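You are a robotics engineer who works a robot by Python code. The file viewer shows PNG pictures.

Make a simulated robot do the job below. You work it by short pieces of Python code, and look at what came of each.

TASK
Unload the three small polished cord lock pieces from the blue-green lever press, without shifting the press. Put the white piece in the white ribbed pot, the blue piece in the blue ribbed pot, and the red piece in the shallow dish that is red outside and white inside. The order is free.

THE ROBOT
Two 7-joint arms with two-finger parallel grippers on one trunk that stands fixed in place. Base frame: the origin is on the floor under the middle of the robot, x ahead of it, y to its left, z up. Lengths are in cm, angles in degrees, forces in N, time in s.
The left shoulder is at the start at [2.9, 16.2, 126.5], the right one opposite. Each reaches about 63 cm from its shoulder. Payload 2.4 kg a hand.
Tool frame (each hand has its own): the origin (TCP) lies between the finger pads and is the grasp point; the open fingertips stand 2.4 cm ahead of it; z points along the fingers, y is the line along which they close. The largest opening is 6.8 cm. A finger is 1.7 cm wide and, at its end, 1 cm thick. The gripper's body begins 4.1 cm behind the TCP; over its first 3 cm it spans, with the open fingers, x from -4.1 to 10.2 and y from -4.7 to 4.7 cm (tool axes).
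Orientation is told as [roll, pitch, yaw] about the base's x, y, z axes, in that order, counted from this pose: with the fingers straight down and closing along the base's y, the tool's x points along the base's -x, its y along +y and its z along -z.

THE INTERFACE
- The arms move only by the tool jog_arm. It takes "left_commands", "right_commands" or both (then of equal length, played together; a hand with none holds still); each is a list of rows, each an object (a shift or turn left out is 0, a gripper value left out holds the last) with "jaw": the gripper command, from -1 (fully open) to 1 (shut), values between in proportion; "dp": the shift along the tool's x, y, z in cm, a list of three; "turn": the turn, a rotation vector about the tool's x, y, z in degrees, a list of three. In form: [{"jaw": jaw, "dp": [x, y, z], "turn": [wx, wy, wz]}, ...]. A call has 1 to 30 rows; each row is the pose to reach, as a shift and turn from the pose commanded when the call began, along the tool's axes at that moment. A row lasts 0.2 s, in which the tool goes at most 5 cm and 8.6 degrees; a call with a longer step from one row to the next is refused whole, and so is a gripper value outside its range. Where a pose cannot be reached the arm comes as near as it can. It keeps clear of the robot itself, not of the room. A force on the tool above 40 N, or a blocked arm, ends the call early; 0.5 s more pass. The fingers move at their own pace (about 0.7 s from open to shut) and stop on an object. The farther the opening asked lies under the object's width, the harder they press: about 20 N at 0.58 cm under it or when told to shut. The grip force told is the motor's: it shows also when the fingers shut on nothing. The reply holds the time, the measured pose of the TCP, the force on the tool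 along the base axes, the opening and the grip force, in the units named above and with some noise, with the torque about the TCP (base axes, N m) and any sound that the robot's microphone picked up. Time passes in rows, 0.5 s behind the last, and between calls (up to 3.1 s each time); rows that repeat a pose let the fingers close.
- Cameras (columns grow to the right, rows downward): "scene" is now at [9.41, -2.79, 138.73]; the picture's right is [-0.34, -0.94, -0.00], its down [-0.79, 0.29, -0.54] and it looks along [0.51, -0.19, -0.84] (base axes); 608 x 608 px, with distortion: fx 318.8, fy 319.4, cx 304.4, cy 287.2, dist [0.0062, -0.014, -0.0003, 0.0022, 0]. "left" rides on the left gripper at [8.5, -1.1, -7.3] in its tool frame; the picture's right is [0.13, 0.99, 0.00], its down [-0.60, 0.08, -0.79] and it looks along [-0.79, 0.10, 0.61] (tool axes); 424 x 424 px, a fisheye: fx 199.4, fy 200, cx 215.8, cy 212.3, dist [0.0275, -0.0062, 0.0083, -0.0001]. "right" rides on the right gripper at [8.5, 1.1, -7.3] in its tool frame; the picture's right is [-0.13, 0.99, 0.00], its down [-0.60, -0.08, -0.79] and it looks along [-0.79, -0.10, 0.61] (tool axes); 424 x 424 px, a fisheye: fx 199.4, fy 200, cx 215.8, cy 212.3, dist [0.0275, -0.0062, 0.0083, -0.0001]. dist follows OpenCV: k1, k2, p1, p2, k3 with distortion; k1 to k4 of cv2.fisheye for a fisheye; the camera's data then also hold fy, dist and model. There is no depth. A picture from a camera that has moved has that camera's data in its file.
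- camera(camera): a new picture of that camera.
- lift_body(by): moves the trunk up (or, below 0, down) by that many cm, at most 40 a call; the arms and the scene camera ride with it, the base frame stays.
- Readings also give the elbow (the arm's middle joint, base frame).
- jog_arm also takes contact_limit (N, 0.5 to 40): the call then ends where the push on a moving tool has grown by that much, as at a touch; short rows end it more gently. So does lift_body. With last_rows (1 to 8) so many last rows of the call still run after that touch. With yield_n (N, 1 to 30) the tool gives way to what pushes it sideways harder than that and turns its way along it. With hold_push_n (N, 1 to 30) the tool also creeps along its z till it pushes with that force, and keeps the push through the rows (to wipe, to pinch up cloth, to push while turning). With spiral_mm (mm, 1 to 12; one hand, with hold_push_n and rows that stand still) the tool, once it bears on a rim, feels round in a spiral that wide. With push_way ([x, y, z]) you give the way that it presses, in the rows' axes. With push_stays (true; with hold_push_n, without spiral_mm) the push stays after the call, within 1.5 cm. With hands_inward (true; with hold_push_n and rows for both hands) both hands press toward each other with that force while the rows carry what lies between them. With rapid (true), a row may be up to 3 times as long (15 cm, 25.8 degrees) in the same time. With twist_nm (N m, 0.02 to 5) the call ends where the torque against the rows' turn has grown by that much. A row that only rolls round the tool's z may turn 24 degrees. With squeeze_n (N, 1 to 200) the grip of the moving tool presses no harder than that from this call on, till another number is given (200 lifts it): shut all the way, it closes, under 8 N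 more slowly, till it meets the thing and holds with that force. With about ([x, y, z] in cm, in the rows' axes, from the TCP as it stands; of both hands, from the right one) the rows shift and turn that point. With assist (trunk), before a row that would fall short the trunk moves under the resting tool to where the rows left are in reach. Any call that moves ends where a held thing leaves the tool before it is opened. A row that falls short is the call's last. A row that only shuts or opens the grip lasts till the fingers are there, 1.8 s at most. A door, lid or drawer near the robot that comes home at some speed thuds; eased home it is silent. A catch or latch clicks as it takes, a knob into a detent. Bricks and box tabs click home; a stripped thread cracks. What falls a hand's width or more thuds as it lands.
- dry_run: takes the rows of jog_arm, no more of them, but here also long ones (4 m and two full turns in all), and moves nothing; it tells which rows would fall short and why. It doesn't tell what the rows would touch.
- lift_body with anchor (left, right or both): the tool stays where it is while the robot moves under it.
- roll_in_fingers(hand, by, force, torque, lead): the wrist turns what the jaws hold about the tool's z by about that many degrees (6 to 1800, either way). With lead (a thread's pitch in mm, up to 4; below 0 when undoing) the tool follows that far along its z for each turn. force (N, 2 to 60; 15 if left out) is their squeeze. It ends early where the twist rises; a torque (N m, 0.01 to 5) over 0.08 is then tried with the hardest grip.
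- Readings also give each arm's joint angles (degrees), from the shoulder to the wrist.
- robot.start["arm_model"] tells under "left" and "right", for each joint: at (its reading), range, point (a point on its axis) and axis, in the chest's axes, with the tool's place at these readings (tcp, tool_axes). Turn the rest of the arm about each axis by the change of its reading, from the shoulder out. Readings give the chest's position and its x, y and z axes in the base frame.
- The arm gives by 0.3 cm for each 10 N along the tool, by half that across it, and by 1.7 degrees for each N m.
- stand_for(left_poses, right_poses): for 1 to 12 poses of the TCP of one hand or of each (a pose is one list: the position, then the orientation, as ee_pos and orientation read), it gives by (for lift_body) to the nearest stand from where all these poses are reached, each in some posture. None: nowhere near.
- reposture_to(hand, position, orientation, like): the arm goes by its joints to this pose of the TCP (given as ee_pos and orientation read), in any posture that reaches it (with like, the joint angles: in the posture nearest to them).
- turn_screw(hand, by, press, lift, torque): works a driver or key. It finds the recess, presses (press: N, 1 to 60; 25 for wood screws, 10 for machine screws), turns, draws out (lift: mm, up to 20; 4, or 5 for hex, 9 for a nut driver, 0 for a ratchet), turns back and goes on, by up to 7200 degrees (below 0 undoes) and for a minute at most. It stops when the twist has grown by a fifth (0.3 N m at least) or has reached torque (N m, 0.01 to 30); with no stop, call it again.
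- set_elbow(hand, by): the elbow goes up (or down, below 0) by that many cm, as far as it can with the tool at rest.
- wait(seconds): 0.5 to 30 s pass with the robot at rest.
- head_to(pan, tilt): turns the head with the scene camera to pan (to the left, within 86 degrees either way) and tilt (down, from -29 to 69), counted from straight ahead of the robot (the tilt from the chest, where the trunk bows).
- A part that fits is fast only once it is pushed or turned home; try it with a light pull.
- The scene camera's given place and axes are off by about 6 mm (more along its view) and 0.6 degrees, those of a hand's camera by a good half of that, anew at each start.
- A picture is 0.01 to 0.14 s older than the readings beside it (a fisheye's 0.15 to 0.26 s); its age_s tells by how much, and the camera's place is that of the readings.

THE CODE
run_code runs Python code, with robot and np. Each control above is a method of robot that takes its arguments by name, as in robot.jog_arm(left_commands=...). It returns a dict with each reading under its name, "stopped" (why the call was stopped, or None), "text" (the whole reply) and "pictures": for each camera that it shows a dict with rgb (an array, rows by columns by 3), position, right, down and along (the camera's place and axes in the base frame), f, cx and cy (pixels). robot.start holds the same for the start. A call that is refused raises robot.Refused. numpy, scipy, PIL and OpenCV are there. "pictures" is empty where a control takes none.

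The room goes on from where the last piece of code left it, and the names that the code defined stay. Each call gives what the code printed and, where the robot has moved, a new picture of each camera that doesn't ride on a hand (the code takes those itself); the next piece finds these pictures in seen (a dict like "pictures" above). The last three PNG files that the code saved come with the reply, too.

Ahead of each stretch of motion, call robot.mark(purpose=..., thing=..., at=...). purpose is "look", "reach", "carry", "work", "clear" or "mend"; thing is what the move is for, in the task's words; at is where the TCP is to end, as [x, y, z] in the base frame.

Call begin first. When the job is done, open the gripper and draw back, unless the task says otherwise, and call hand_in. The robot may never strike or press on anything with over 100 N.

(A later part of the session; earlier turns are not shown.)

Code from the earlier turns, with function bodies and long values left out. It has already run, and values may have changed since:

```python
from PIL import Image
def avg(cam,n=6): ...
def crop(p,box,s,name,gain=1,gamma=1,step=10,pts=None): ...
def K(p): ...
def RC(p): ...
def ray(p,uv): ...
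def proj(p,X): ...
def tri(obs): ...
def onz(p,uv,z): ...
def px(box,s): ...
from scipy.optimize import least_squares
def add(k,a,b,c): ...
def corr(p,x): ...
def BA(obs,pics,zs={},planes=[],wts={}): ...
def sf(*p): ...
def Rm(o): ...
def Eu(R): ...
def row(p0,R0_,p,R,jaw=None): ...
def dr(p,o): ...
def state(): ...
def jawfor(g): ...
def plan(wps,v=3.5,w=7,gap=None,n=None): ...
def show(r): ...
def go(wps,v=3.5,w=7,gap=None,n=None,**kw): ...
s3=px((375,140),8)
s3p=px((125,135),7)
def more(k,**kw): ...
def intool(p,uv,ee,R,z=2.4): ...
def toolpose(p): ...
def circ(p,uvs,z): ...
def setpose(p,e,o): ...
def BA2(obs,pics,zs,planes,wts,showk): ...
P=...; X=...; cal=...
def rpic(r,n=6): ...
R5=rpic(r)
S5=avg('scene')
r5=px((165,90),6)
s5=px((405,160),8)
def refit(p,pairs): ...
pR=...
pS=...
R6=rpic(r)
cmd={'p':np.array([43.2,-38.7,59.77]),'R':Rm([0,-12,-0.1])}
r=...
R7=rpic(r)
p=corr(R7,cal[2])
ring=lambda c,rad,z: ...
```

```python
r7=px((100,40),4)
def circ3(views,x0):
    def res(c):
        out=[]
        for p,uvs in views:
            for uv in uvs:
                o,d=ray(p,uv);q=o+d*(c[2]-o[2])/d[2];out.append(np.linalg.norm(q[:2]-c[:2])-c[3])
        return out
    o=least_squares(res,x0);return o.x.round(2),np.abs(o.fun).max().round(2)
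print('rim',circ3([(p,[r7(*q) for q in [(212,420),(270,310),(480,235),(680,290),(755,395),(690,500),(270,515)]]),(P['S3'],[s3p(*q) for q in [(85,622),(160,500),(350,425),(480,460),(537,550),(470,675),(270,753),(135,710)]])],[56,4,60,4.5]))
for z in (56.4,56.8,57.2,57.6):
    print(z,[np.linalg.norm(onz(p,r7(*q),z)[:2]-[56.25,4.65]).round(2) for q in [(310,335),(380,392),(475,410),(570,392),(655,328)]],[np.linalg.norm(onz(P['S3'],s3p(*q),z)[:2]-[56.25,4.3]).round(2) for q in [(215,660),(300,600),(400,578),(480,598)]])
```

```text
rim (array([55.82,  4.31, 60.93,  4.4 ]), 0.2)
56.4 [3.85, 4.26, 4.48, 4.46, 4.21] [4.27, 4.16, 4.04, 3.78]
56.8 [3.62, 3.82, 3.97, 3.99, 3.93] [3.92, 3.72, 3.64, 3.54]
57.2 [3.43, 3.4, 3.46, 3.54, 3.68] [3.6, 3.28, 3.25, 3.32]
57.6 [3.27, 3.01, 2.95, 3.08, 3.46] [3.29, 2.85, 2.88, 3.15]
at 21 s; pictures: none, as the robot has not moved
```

```python
robot.mark(purpose='carry',thing='white cord lock piece',at=[55.4,4.2,59.8])
r=go([([55.4,4.2,59.8],[0,-19,22])],n=10,contact_limit=3)
if r['right_ee_pos'][2]<60.8:
    robot.mark(purpose='clear',thing='white cord lock piece',at=[55.4,4.2,59.8])
    r=robot.jog_arm(right_commands=[{'jaw':jawfor(2.8)}]);show(r)
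R8=rpic(r)
crop(R8,(100,60,340,280),4,'r.png',gain=1.8,step=20)
```

```text
stopped: None
t: 23.8
right_ee_pos: [55.49, 4.09, 59.67]
right_orientation: [0.0, -18.9, 22.0]
right_wrist_force: [0.2, 0.2, -0.8]
right_wrist_torque: [0.01, 0.0, 0.01]
right_finger_gap: 1.63
right_grip_force: 6.5
right_joint angles: [88.8, -4.6, -59.7, 48.7, 45.2, -79.9, 23.2]
right_elbow: [32.85, -12.04, 74.28]
right joints allow a turn about the tool's z of: [170.0, -200.0]
trunk travel left (down, up): [-3.7, 81.2]
stopped: None
t: 24.3
right_ee_pos: [55.66, 4.01, 59.66]
right_orientation: [0.0, -18.9, 22.0]
right_wrist_force: [-0.6, -0.2, 0.0]
right_mean force: [0.0, 0.01, 0.16]
right_wrist_torque: [-0.06, 0.01, -0.01]
right_finger_gap: 2.81
right_grip_force: 0.0
right_joint angles: [89.0, -4.9, -59.7, 48.0, 45.2, -79.7, 22.8]
right_elbow: [32.84, -11.91, 74.58]
right joints allow a turn about the tool's z of: [170.0, -200.0]
trunk travel left (down, up): [-3.7, 81.2]
at 24 s; pictures: scene, r.png
```

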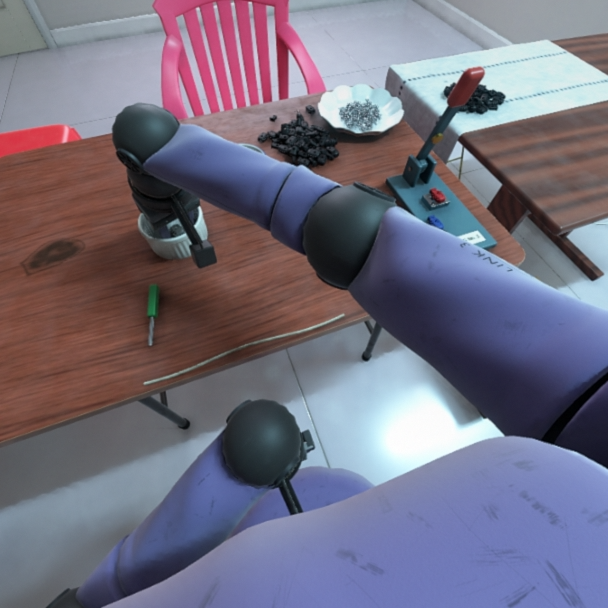

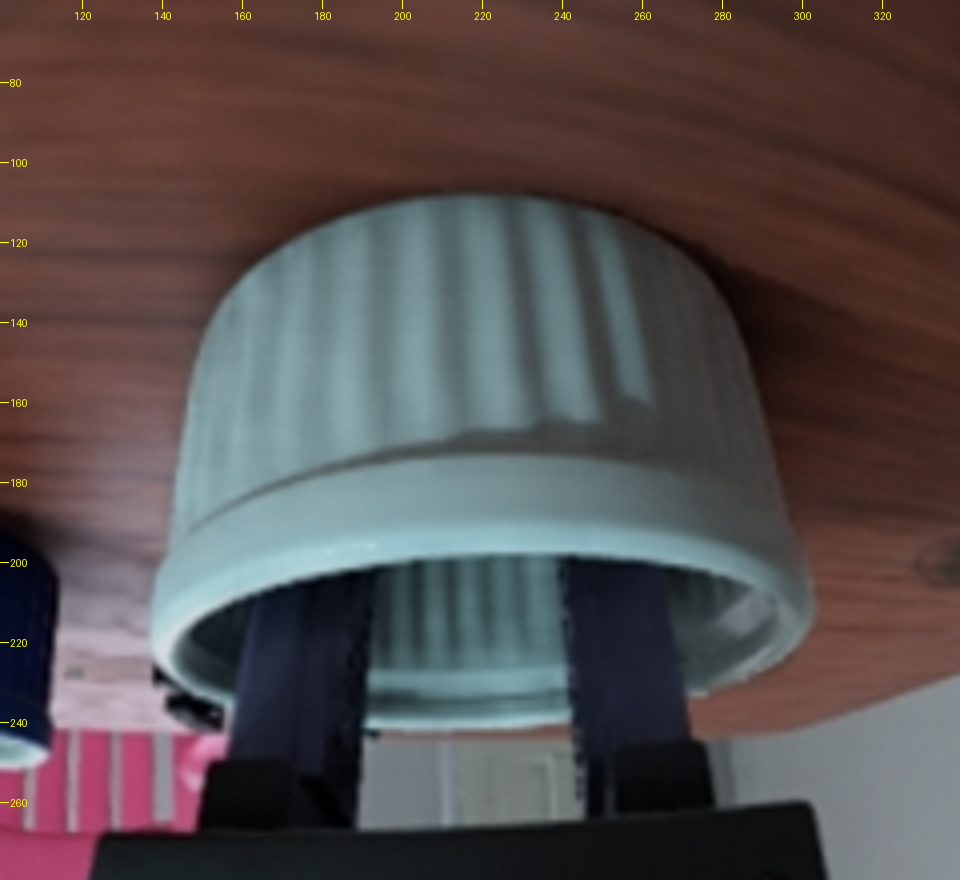

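```python
robot.mark(purpose='reach',thing='blue cord lock piece',at=[43.1,-33.15,61.5])
r=go([([54.7,3.7,64.6],[0,-19,22]),([49.5,-8,66.3],[0,-17,15]),([43.3,-26,65.5],[0,-14,3]),([42.9,-32.6,63.6],[0,-14,0]),([43.1,-33.15,61.5],[0,-14,0])],v=3.8)
R9=rpic(r);p=corr(R9,cal[2]);S9=avg('scene')
crop(R9,(100,70,270,240),6,'r.png',gain=1.8,step=20,pts=[proj(p,X[k]) for k in ('lab1','lab2','lab3','lab4','bhole','dieL','dieR')])
crop(S9,(125,135,280,270),5,'s2.png')
```

```text
stopped: None
t: 28.5
right_ee_pos: [43.24, -33.26, 61.48]
right_orientation: [0.2, -13.9, 0.0]
right_wrist_force: [-0.6, -0.2, -0.3]
right_wrist_torque: [-0.01, -0.02, -0.01]
right_finger_gap: 2.81
right_grip_force: 0.0
right_joint angles: [57.6, 72.6, -35.5, 101.0, 72.2, -82.6, 20.9]
right_elbow: [17.2, -38.59, 76.53]
right joints allow a turn about the tool's z of: [170.0, -190.0]
trunk travel left (down, up): [-3.7, 81.2]
at 29 s; pictures: scene, r.png, s2.png
```

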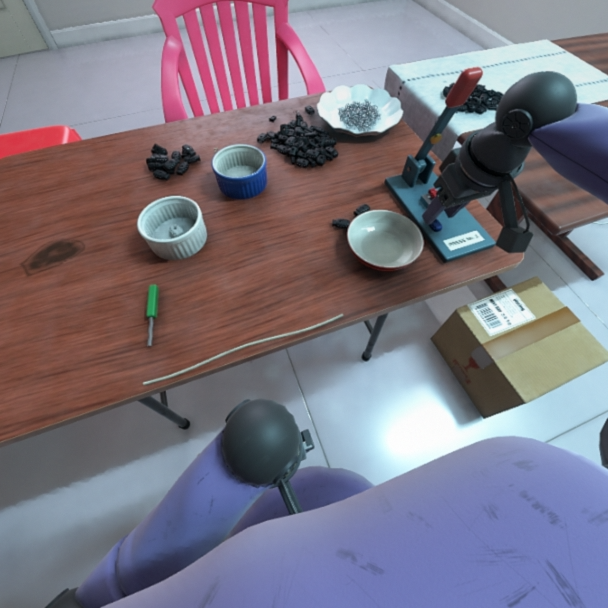

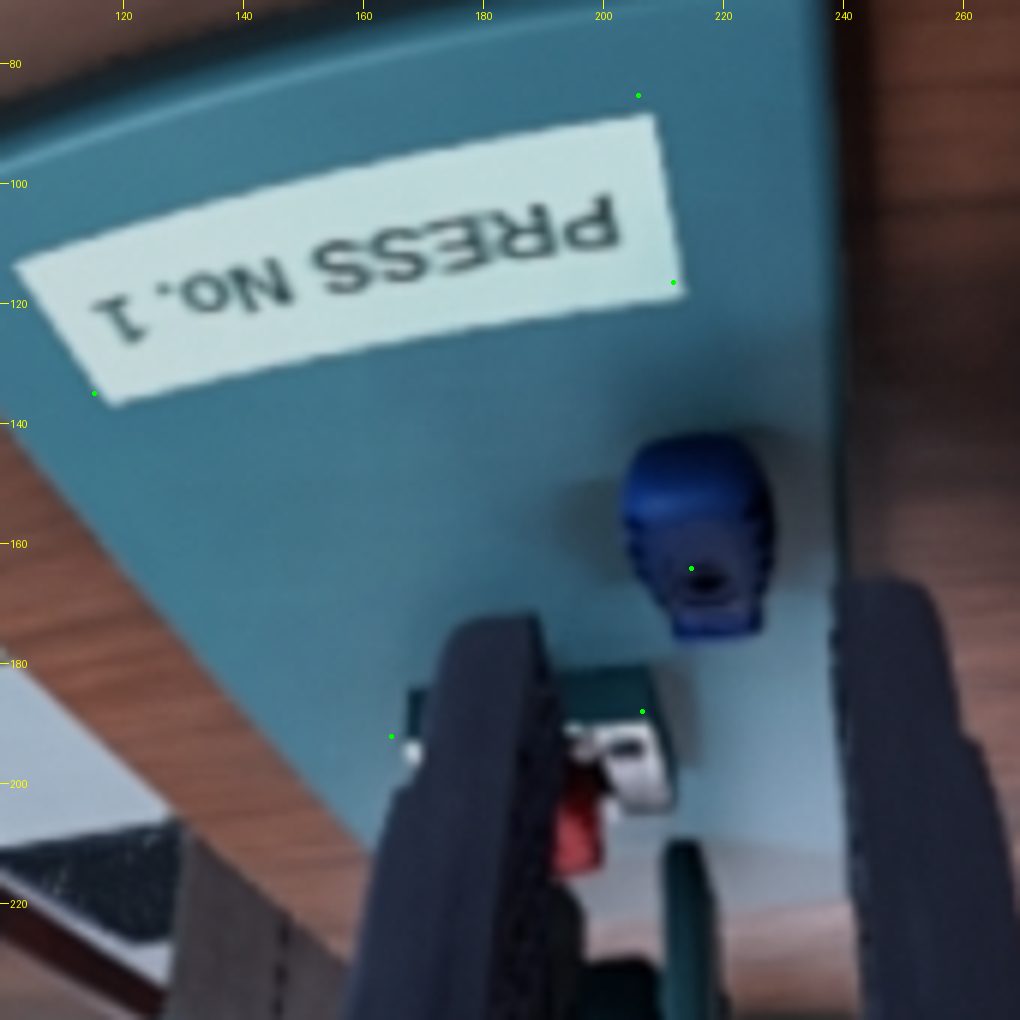

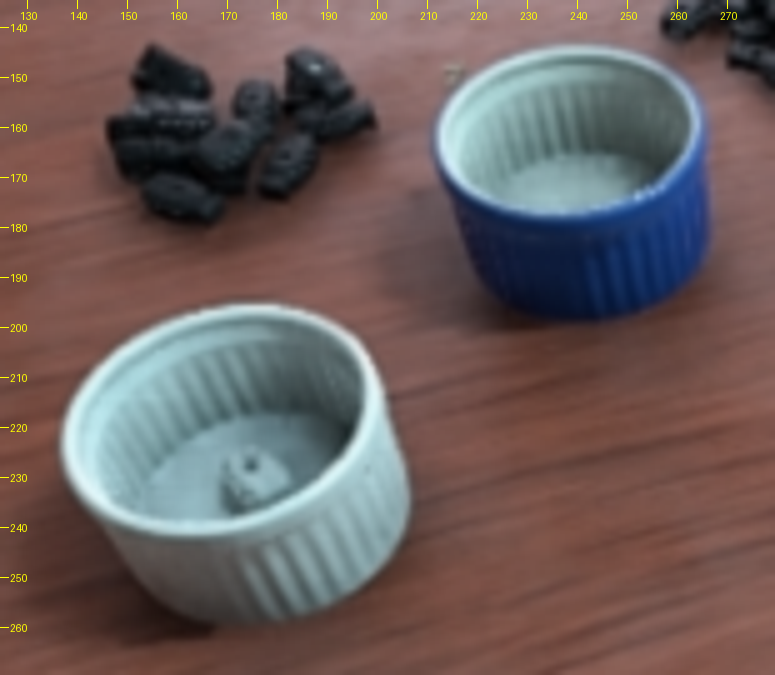

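```python
crop(S9,(320,185,460,305),7,'s.png')
crop(S5,(320,185,460,305),7,'s2.png')
a=np.hstack([np.clip(q['rgb']*1.8,0,255) for q in (R6,R7)]);b=np.hstack([np.clip(q['rgb']*1.8,0,255) for q in (R8,R9)])
Image.fromarray(np.vstack([a,b]).astype(np.uint8)).resize((1272,1272),Image.BICUBIC).save('r.png')
print(r['text'])
```

```text
t: 28.5
left_ee_pos: [22.76, -0.09, 48.65]
left_orientation: [0.1, 0.1, 0.0]
left_wrist_force: [1.1, 0.2, -1.0]
left_wrist_torque: [0.0, -0.02, -0.01]
left_finger_gap: 6.81
left_grip_force: 0.2
left_joint angles: [24.7, 12.5, -61.4, 124.9, 11.1, -115.7, 66.5]
left_elbow: [13.36, 19.0, 58.12]
right_ee_pos: [43.24, -33.26, 61.48]
right_orientation: [0.2, -13.9, 0.0]
right_wrist_force: [-0.6, -0.2, -0.3]
right_wrist_torque: [-0.01, -0.02, -0.01]
right_finger_gap: 2.81
right_grip_force: 0.0
right_joint angles: [57.6, 72.6, -35.5, 101.0, 72.2, -82.6, 20.9]
right_elbow: [17.2, -38.59, 76.53]
right joints allow a turn about the tool's z of: [170.0, -190.0]
trunk travel left (down, up): [-3.7, 81.2]
chest position: [8.89, -0.22, 82.43]
chest axes: [[0.938, 0.0007, -0.3466], [0.0, 1.0, 0.002], [0.3466, -0.0019, 0.938]]
head pan, tilt: [-20.2, 57.0]
at 29 s; pictures: s.png, s2.png, r.png
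```

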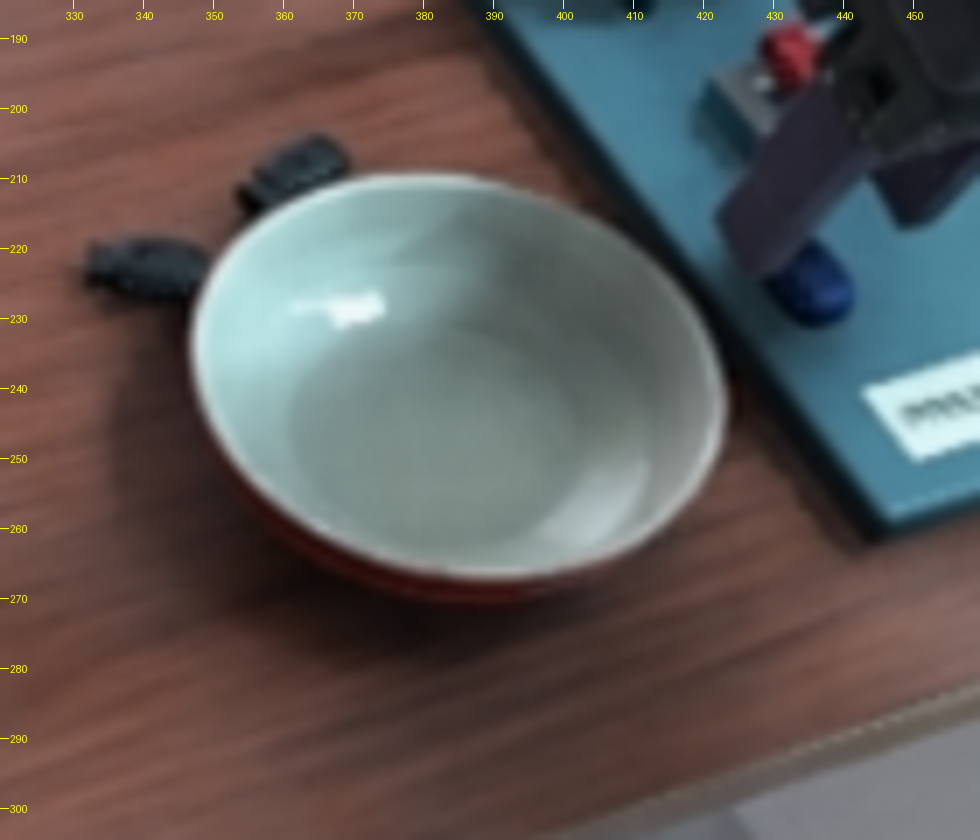

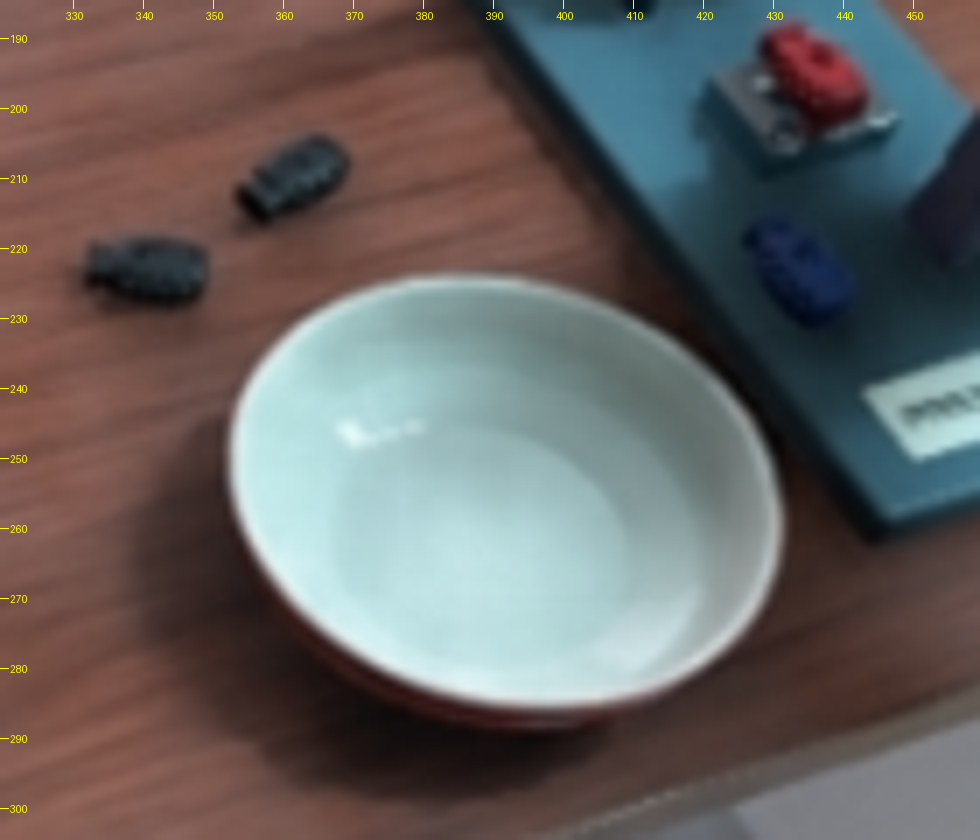

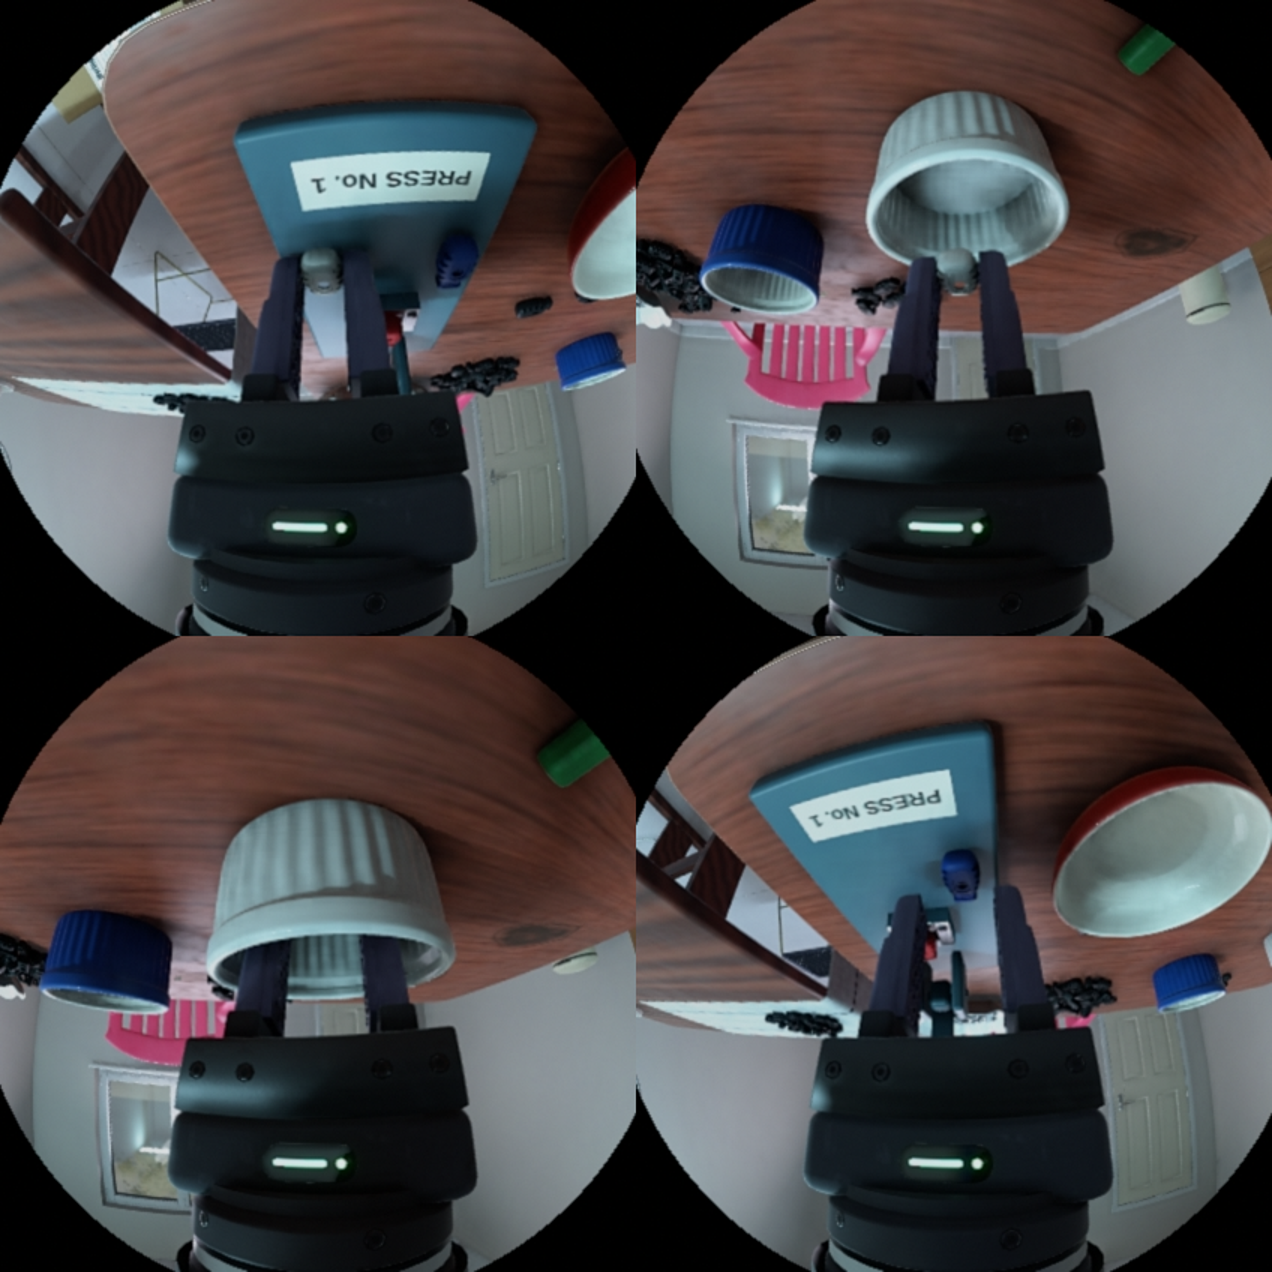

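```python
s9=px((320,185),7)
print('dish now',circ(corr(S9,cal[0]),[s9(*q) for q in [(190,345),(250,228),(420,172),(620,232),(727,395),(660,535),(490,582),(280,510)]],59.2))
print('dish before',circ(corr(S5,cal[0]),[s9(*q) for q in [(229,460),(290,332),(460,272),(680,345),(783,520),(715,655),(540,709),(320,632)]],59.2))
robot.mark(purpose='reach',thing='blue cord lock piece',at=[43.2,-33.08,59.85])
r=go([([43.2,-33.08,59.85],[0,-14,0])],n=6,contact_limit=2.5)
if abs(r['right_wrist_force'][2])<3 and r['right_ee_pos'][2]<60.05:
    r=robot.jog_arm(right_commands=[{'jaw':1}],squeeze_n=7);show(r)
R10=rpic(r)
crop(R10,(130,110,300,250),6,'r.png',gain=1.8,step=20)
```

```text
dish now (array([ 43.17, -23.99,   5.45]), 0.04)
dish before (array([ 40.26, -23.48,   5.42]), 0.03)
stopped: None
t: 29.9
right_ee_pos: [43.26, -33.15, 59.9]
right_orientation: [0.3, -13.9, 0.0]
right_wrist_force: [-0.4, 0.4, 0.1]
right_wrist_torque: [0.01, -0.02, -0.01]
right_finger_gap: 2.81
right_grip_force: 0.0
right_joint angles: [55.7, 71.5, -36.4, 100.0, 70.5, -80.0, 20.8]
right_elbow: [17.45, -38.28, 75.86]
right joints allow a turn about the tool's z of: [180.0, -190.0]
trunk travel left (down, up): [-3.7, 81.2]
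stopped: None
t: 31.9
right_ee_pos: [43.23, -33.16, 59.86]
right_orientation: [-0.1, -13.9, 0.0]
right_wrist_force: [0.3, -0.4, 1.1]
right_mean force: [-0.27, 0.09, 0.23]
right_wrist_torque: [-0.01, 0.0, 0.0]
right_finger_gap: 1.59
right_grip_force: 5.6
right_joint angles: [55.5, 71.6, -36.4, 100.3, 70.2, -79.9, 21.0]
right_elbow: [17.45, -38.28, 75.86]
right joints allow a turn about the tool's z of: [180.0, -190.0]
trunk travel left (down, up): [-3.7, 81.2]
at 32 s; pictures: scene, r.png
```

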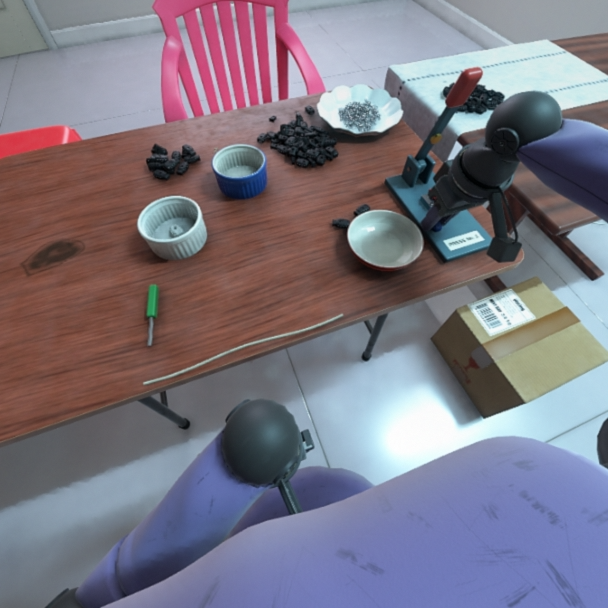

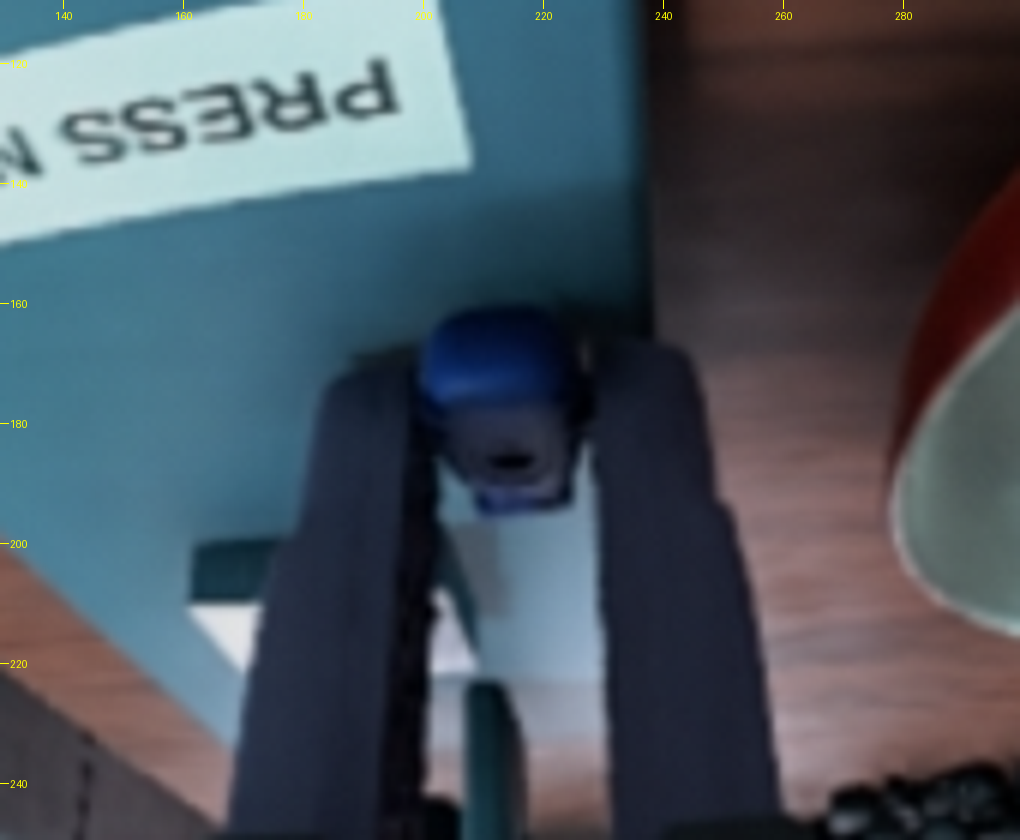

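```python
pit=None
for q in (-31,-33,-35,-37):
    ts=[robot.dry_run(right_commands=[row(cmd['p'],cmd['R'],pp,Rm([0,q,8]))])['text'] for pp in ([64.9,-8.2,59.8],[64.5,-8.2,65])]
    print(q,ts)
    if pit is None and all('every row' in t for t in ts): pit=q
assert pit
robot.mark(purpose='carry',thing='blue cord lock piece',at=[63.3,-8.4,65.2])
r=go([([42.9,-32.8,63.5],[0,-14,0]),([44.8,-26,66.3],[0,-17,1.5]),([54,-15.5,66.8],[0,-26,5]),([63.3,-8.4,65.2],[0,pit,8])],v=3.2)
R11=rpic(r);p=corr(R11,cal[2]);S11=avg('scene')
crop(R11,(100,20,340,260),4,'r.png',gain=1.8,step=20,pts=[proj(p,q) for q in ring((65.0,-8.1),4.4,60.8)])
```

```text
-31 ['right hand would fall short: row 1 (row 1: the arm is stretched; short by 1.3 cm and 1.0 degrees; no clear posture reaches the last pose from here; it does with the tool turned by [4.0, -30.0, 0.0] degrees about the base axes; with assist the robot looks for a place from which the rows are in reach)', 'every row is in reach']
-33 ['right hand would fall short: row 1 (row 1: the arm is stretched; short by 0.6 cm and 0.0 degrees; no clear posture reaches the last pose from here; it does with the tool turned by [4.0, -30.0, 0.0] degrees about the base axes; with assist the robot looks for a place from which the rows are in reach)', 'every row is in reach']
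-35 ['every row is in reach', 'every row is in reach']
-37 ['every row is in reach', 'every row is in reach']
stopped: None
t: 35.9
right_ee_pos: [63.42, -8.61, 65.16]
right_orientation: [-0.1, -34.7, 7.8]
right_wrist_force: [-0.5, 0.3, 0.2]
right_wrist_torque: [-0.01, -0.03, -0.01]
right_finger_gap: 1.59
right_grip_force: 5.7
right_joint angles: [91.5, 10.6, -51.1, 50.6, 39.6, -70.4, 22.2]
right_elbow: [33.39, -18.71, 76.09]
right joints allow a turn about the tool's z of: [180.0, -200.0]
trunk travel left (down, up): [-3.7, 81.2]
at 36 s; pictures: scene, r.png
```

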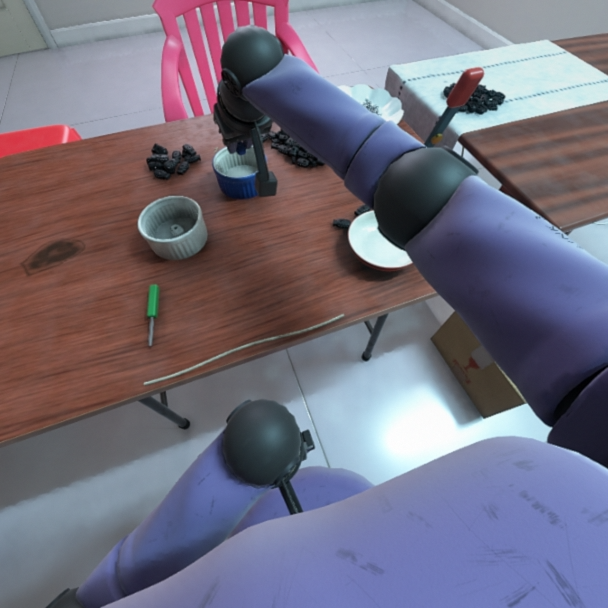

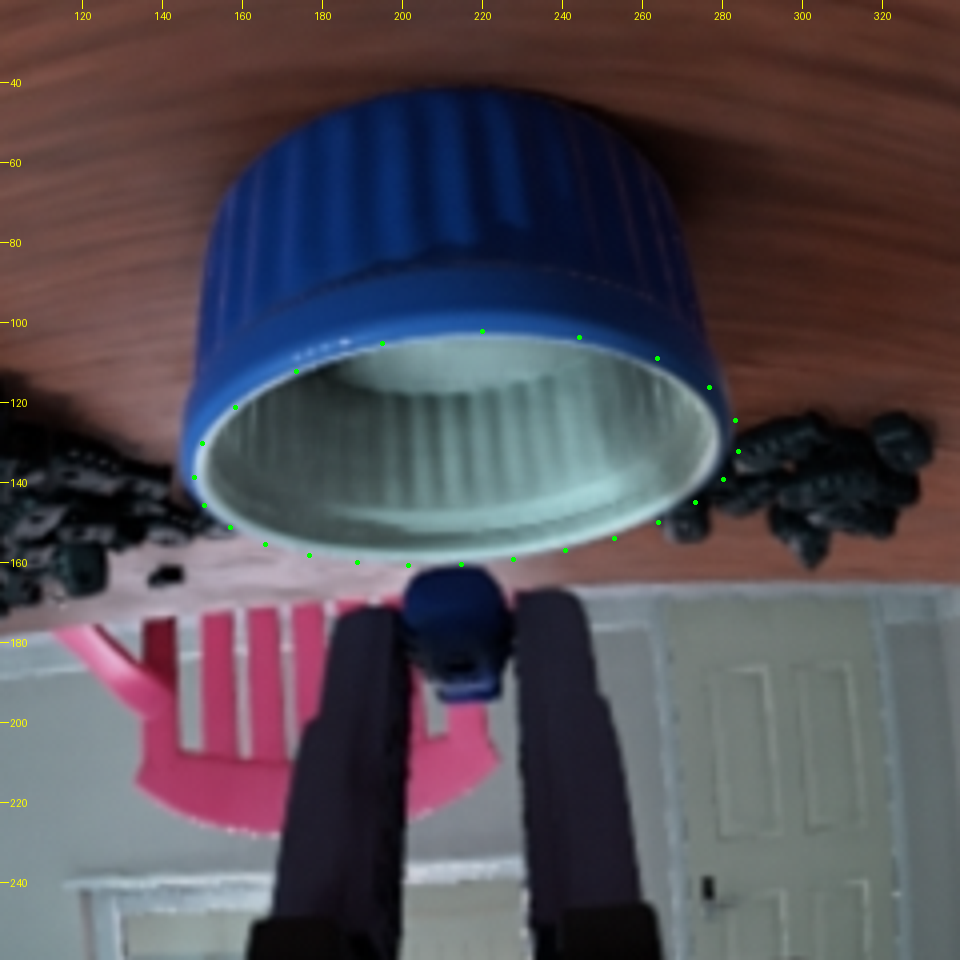

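```python
r11=px((100,20),4)
c,e=circ3([(p,[r11(*q) for q in [(185,465),(235,395),(470,323),(680,365),(728,435),(660,518),(430,562),(250,535)]]),(P['S3'],[s3p(*q) for q in [(607,200),(660,112),(805,63),(930,95),(990,175),(935,268),(790,313),(660,280)]])],[65,-8,60.8,4.5]);print(c,e)
assert abs(c[0]-65)<.5 and abs(c[1]+8.25)<.4
robot.mark(purpose='carry',thing='blue cord lock piece',at=[64.3,-8.3,59.85])
r=go([([64.3,-8.3,59.85],[0,-34,8])],n=10,contact_limit=3)
if r['right_ee_pos'][2]<60.5:
    robot.mark(purpose='clear',thing='blue cord lock piece',at=[64.3,-8.3,59.85])
    r=robot.jog_arm(right_commands=[{'jaw':jawfor(2.5)}]);show(r)
R12=rpic(r)
crop(R12,(100,60,340,280),4,'r.png',gain=1.8,step=20)
```

```text
[64.91 -8.21 60.73  4.44] 0.14
stopped: None
t: 39.3
right_ee_pos: [64.31, -8.41, 59.9]
right_orientation: [0.1, -34.2, 7.6]
right_wrist_force: [0.3, -0.1, -0.5]
right_wrist_torque: [0.01, 0.0, 0.01]
right_finger_gap: 1.59
right_grip_force: 5.7
right_joint angles: [89.3, 4.8, -51.2, 35.1, 39.0, -58.6, 17.0]
right_elbow: [33.36, -16.48, 74.92]
right joints allow a turn about the tool's z of: [170.0, -190.0]
trunk travel left (down, up): [-3.7, 81.2]
stopped: None
t: 39.9
right_ee_pos: [64.5, -8.51, 59.92]
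right_orientation: [0.1, -34.1, 7.6]
right_wrist_force: [0.9, -0.3, -1.6]
right_mean force: [-0.2, 0.32, 0.07]
right_wrist_torque: [0.0, -0.01, -0.01]
right_finger_gap: 2.53
right_grip_force: 0.0
right_joint angles: [89.3, 5.0, -51.1, 35.2, 39.0, -58.8, 16.9]
right_elbow: [33.36, -16.42, 74.72]
right joints allow a turn about the tool's z of: [170.0, -190.0]
trunk travel left (down, up): [-3.7, 81.2]
at 40 s; pictures: scene, r.png
```

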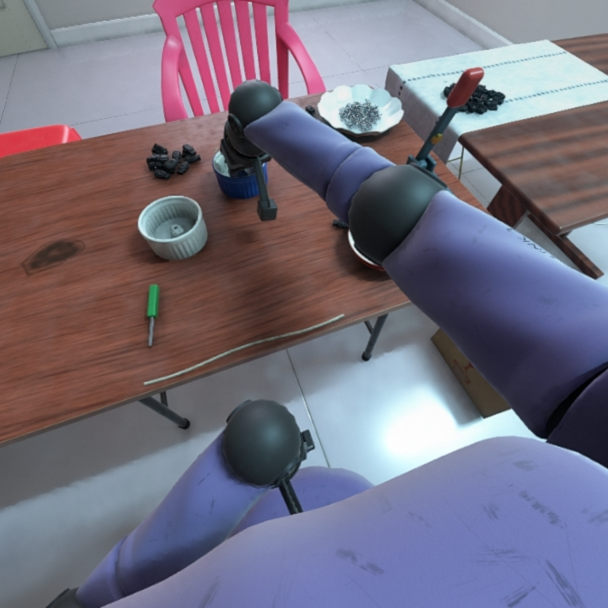

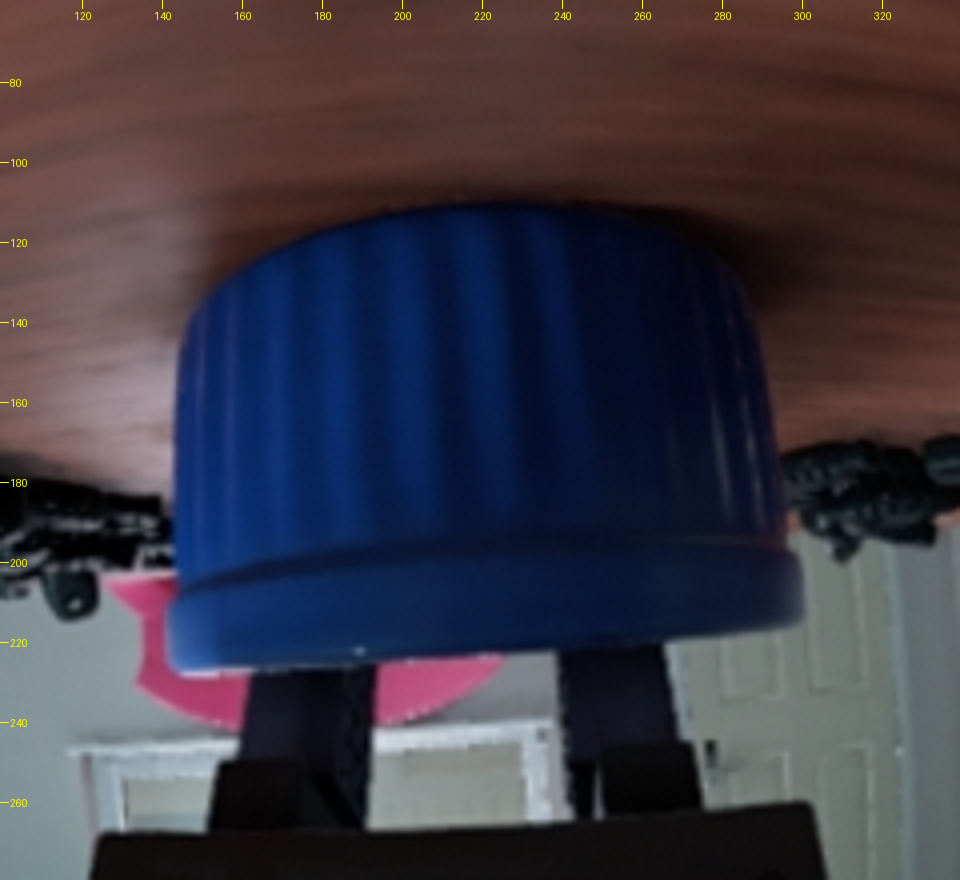

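```python
robot.mark(purpose='reach',thing='red cord lock piece',at=[46.9,-36.0,62.5])
r=go([([63.4,-8.5,65.0],[0,-34,8]),([54,-15.5,66.8],[0,-28,5]),([46,-26,66.3],[0,-22,1.5]),([45.7,-34.3,64.9],[0,-20,0]),([46.9,-35.95,62.5],[0,-20,0])],v=3.8)
R13=rpic(r);p=corr(R13,cal[2]);S13=avg('scene')
crop(R13,(160,110,270,220),9,'r.png',gain=1.8,step=20,pts=[proj(p,X[k]) for k in ('lab1','lab2','lab3','lab4','red','dieL','dieR')])
crop(S13,(125,135,280,270),5,'s2.png')
crop(S13,(385,55,545,270),5,'s.png')
```

```text
stopped: None
t: 43.9
right_ee_pos: [46.9, -36.06, 62.38]
right_orientation: [0.1, -20.1, 0.0]
right_wrist_force: [-0.3, -0.1, 0.1]
right_wrist_torque: [0.01, -0.02, 0.01]
right_finger_gap: 2.53
right_grip_force: 0.0
right_joint angles: [61.0, 67.5, -33.0, 89.5, 68.7, -79.8, 11.8]
right_elbow: [18.71, -37.97, 75.57]
right joints allow a turn about the tool's z of: [250.0, -180.0]
trunk travel left (down, up): [-3.7, 81.2]
at 44 s; pictures: scene, r.png, s2.png, s.png
```

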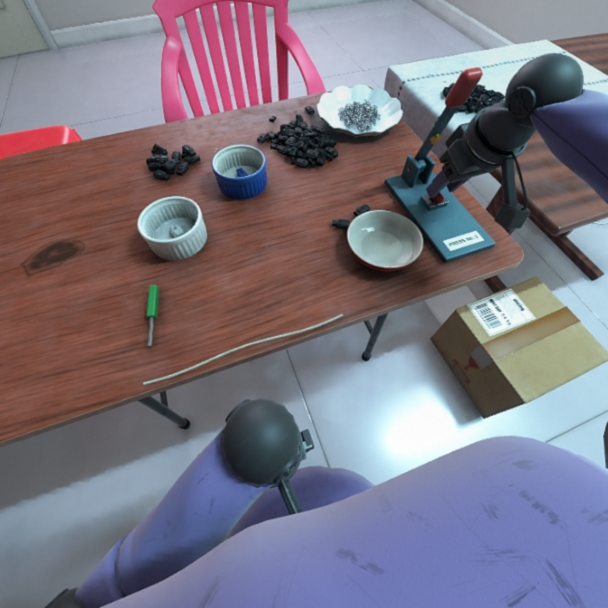

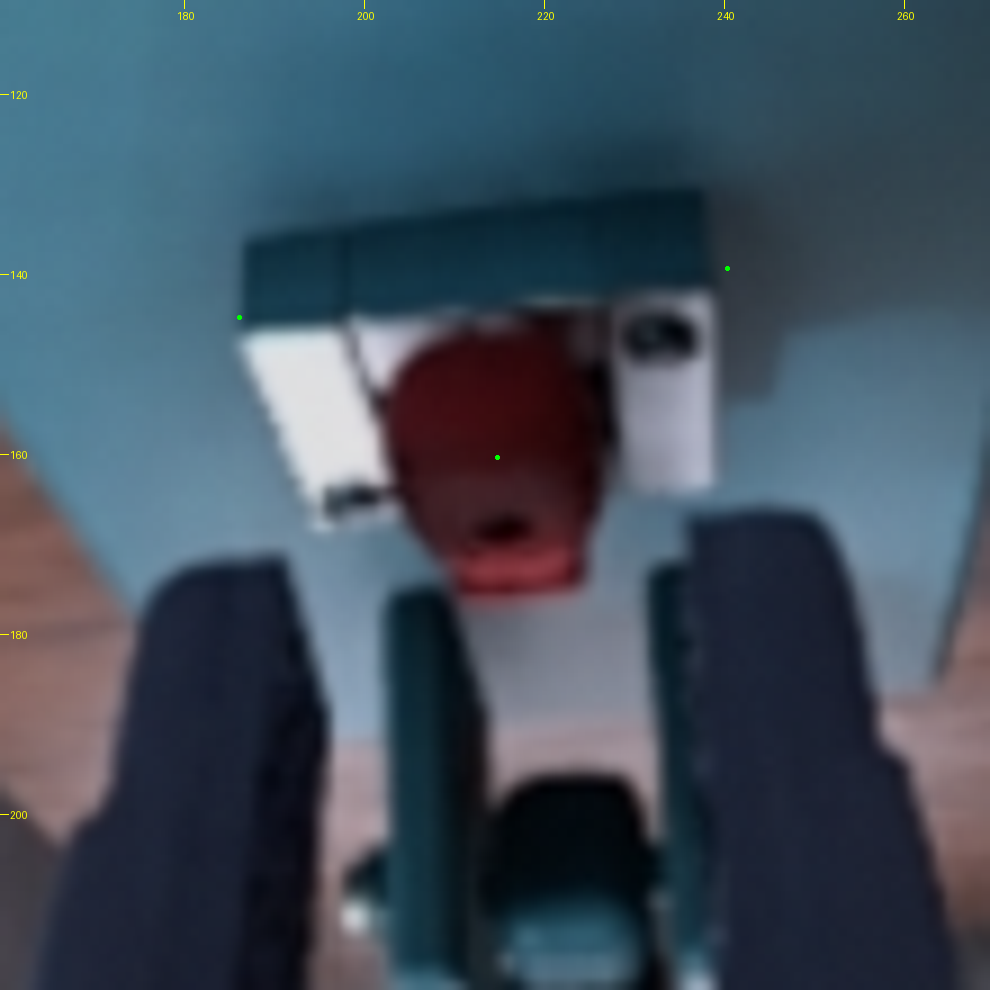

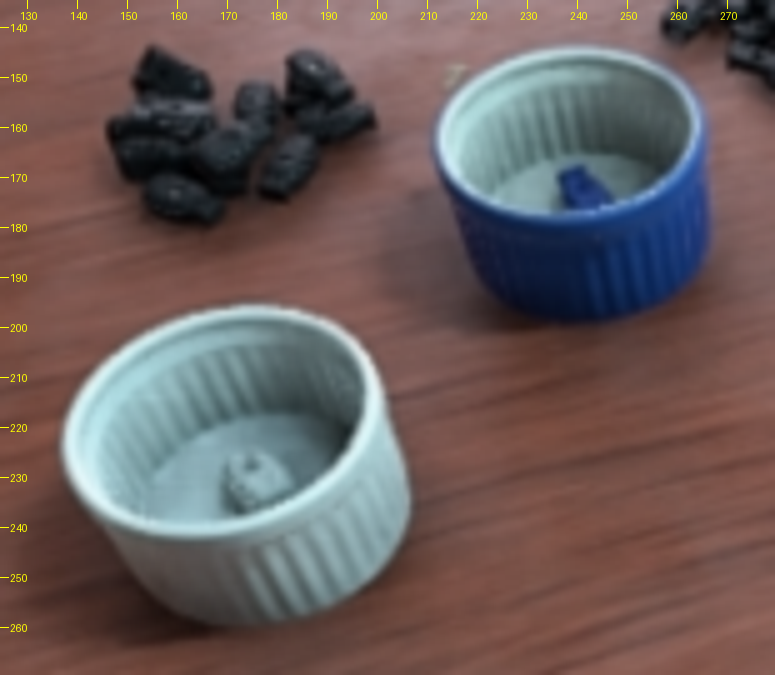

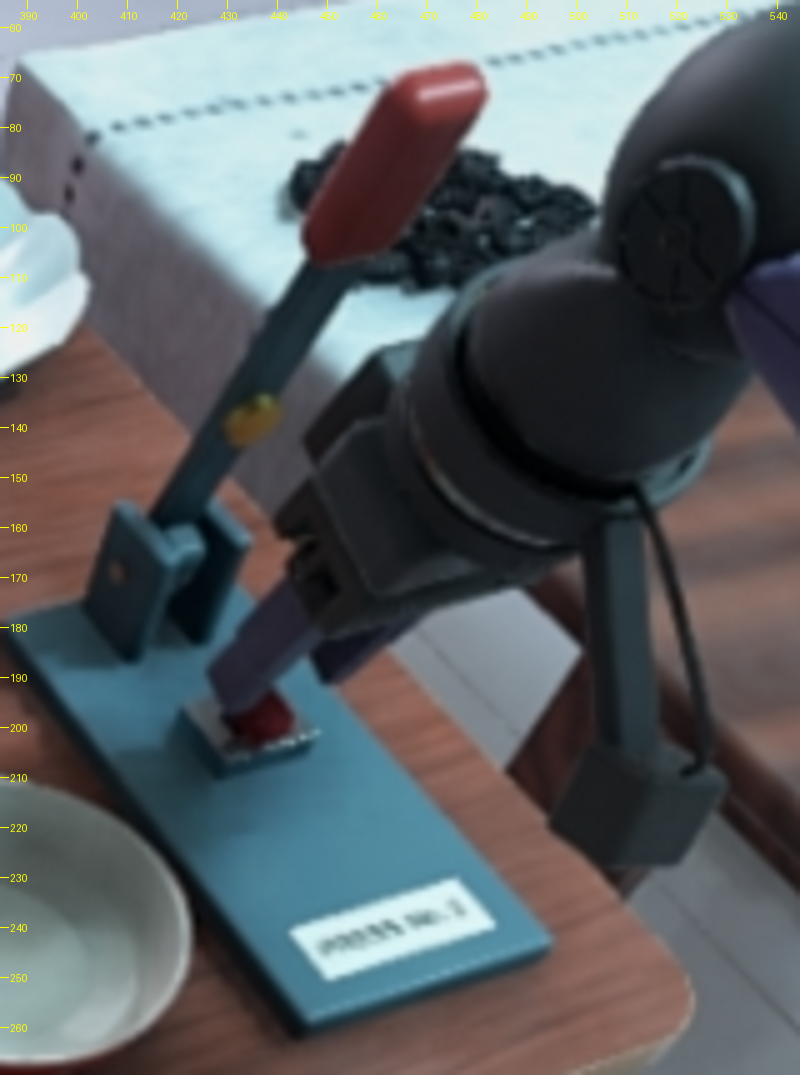

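```python
r13=px((160,110),9)
print('hole',tri([(p,r13(503,526)),(P['S3'],s3(497,430)),(pS,s5(258,266))]))
print('dieR',tri([(p,r13(238,337)),(P['S3'],s3(590,497))]))
print('dieL',tri([(p,r13(716,289)),(pS,s5(203,387))]))
print('dieFL',tri([(p,r13(714,489)),(pS,s5(130,289))]))
print('screw',tri([(p,r13(660,337)),(pS,s5(215,357))]))
print([onz(p,r13(*q),58.5) for q in [(385,435),(608,425),(490,328),(520,600)]])
for nm,pp,uv,z in [('white',corr(R6,cal[2]),r5(305,600),58.23),('blue',corr(R10,cal[2]),px((130,110),6)(512,460),58.25)]:
    print(nm,onz(pp,uv,z))
```

```text
hole (array([ 48.33, -35.99,  59.26]), [array([ 0.3, -0.7]), array([ 0.1, -0.3]), array([0.1, 0. ])])
dieR (array([ 46.87, -37.64,  58.3 ]), [array([ 0.4, -1.3]), array([ 0.3, -0.5])])
dieL (array([ 46.87, -34.27,  58.2 ]), [array([ 0.8, -2.9]), array([ 0.3, -1.2])])
dieFL (array([ 49.7 , -34.33,  58.2 ]), [array([ 0.6, -1.6]), array([ 0.3, -0.8])])
screw (array([ 47.27, -34.71,  58.38]), [array([ 0.5, -1.6]), array([ 0.2, -0.7])])
[array([ 48.17, -36.86,  58.5 ]), array([ 48.35, -35.18,  58.5 ]), array([ 46.97, -35.91,  58.5 ]), array([ 51.04, -36.15,  58.5 ])]
white [ 44.13 -38.69  58.23]
blue [ 44.   -33.16  58.25]
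at 44 s; pictures: none, as the robot has not moved
```

```python
robot.mark(purpose='reach',thing='red cord lock piece',at=[47.5,-35.93,60.85])
r=go([([47.5,-35.93,60.85],[0,-19,0])],n=6,contact_limit=2.5)
if abs(r['right_wrist_force'][2])<3 and r['right_ee_pos'][2]<61.05:
    r=robot.jog_arm(right_commands=[{'jaw':1}],squeeze_n=7);show(r)
R14=rpic(r);S14=avg('scene')
crop(R14,(160,130,270,240),8,'r.png',gain=1.8,step=20)
crop(S14,(320,185,460,305),7,'s.png',pts=[proj(corr(S14,cal[0]),q) for q in ring((43.17,-24),5.45,59.2)])
```

```text
stopped: None
t: 45.4
right_ee_pos: [47.56, -36.02, 60.81]
right_orientation: [-0.1, -19.3, 0.0]
right_wrist_force: [0.8, -0.7, 0.0]
right_wrist_torque: [-0.01, 0.02, 0.0]
right_finger_gap: 2.53
right_grip_force: 0.2
right_joint angles: [61.4, 64.6, -34.3, 85.6, 66.7, -78.8, 10.1]
right_elbow: [19.85, -37.27, 74.72]
right joints allow a turn about the tool's z of: [250.0, -180.0]
trunk travel left (down, up): [-3.7, 81.2]
stopped: None
t: 46.9
right_ee_pos: [47.56, -36.02, 60.77]
right_orientation: [0.2, -18.9, -0.1]
right_wrist_force: [0.0, -0.5, 0.6]
right_mean force: [-0.05, -0.1, 0.21]
right_wrist_torque: [-0.01, 0.0, -0.01]
right_finger_gap: 1.61
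right_grip_force: 6.0
right_joint angles: [61.7, 64.3, -34.3, 85.0, 66.9, -79.3, 9.7]
right_elbow: [19.81, -37.07, 74.49]
right joints allow a turn about the tool's z of: [250.0, -180.0]
trunk travel left (down, up): [-3.7, 81.2]
at 47 s; pictures: scene, r.png, s.png
```

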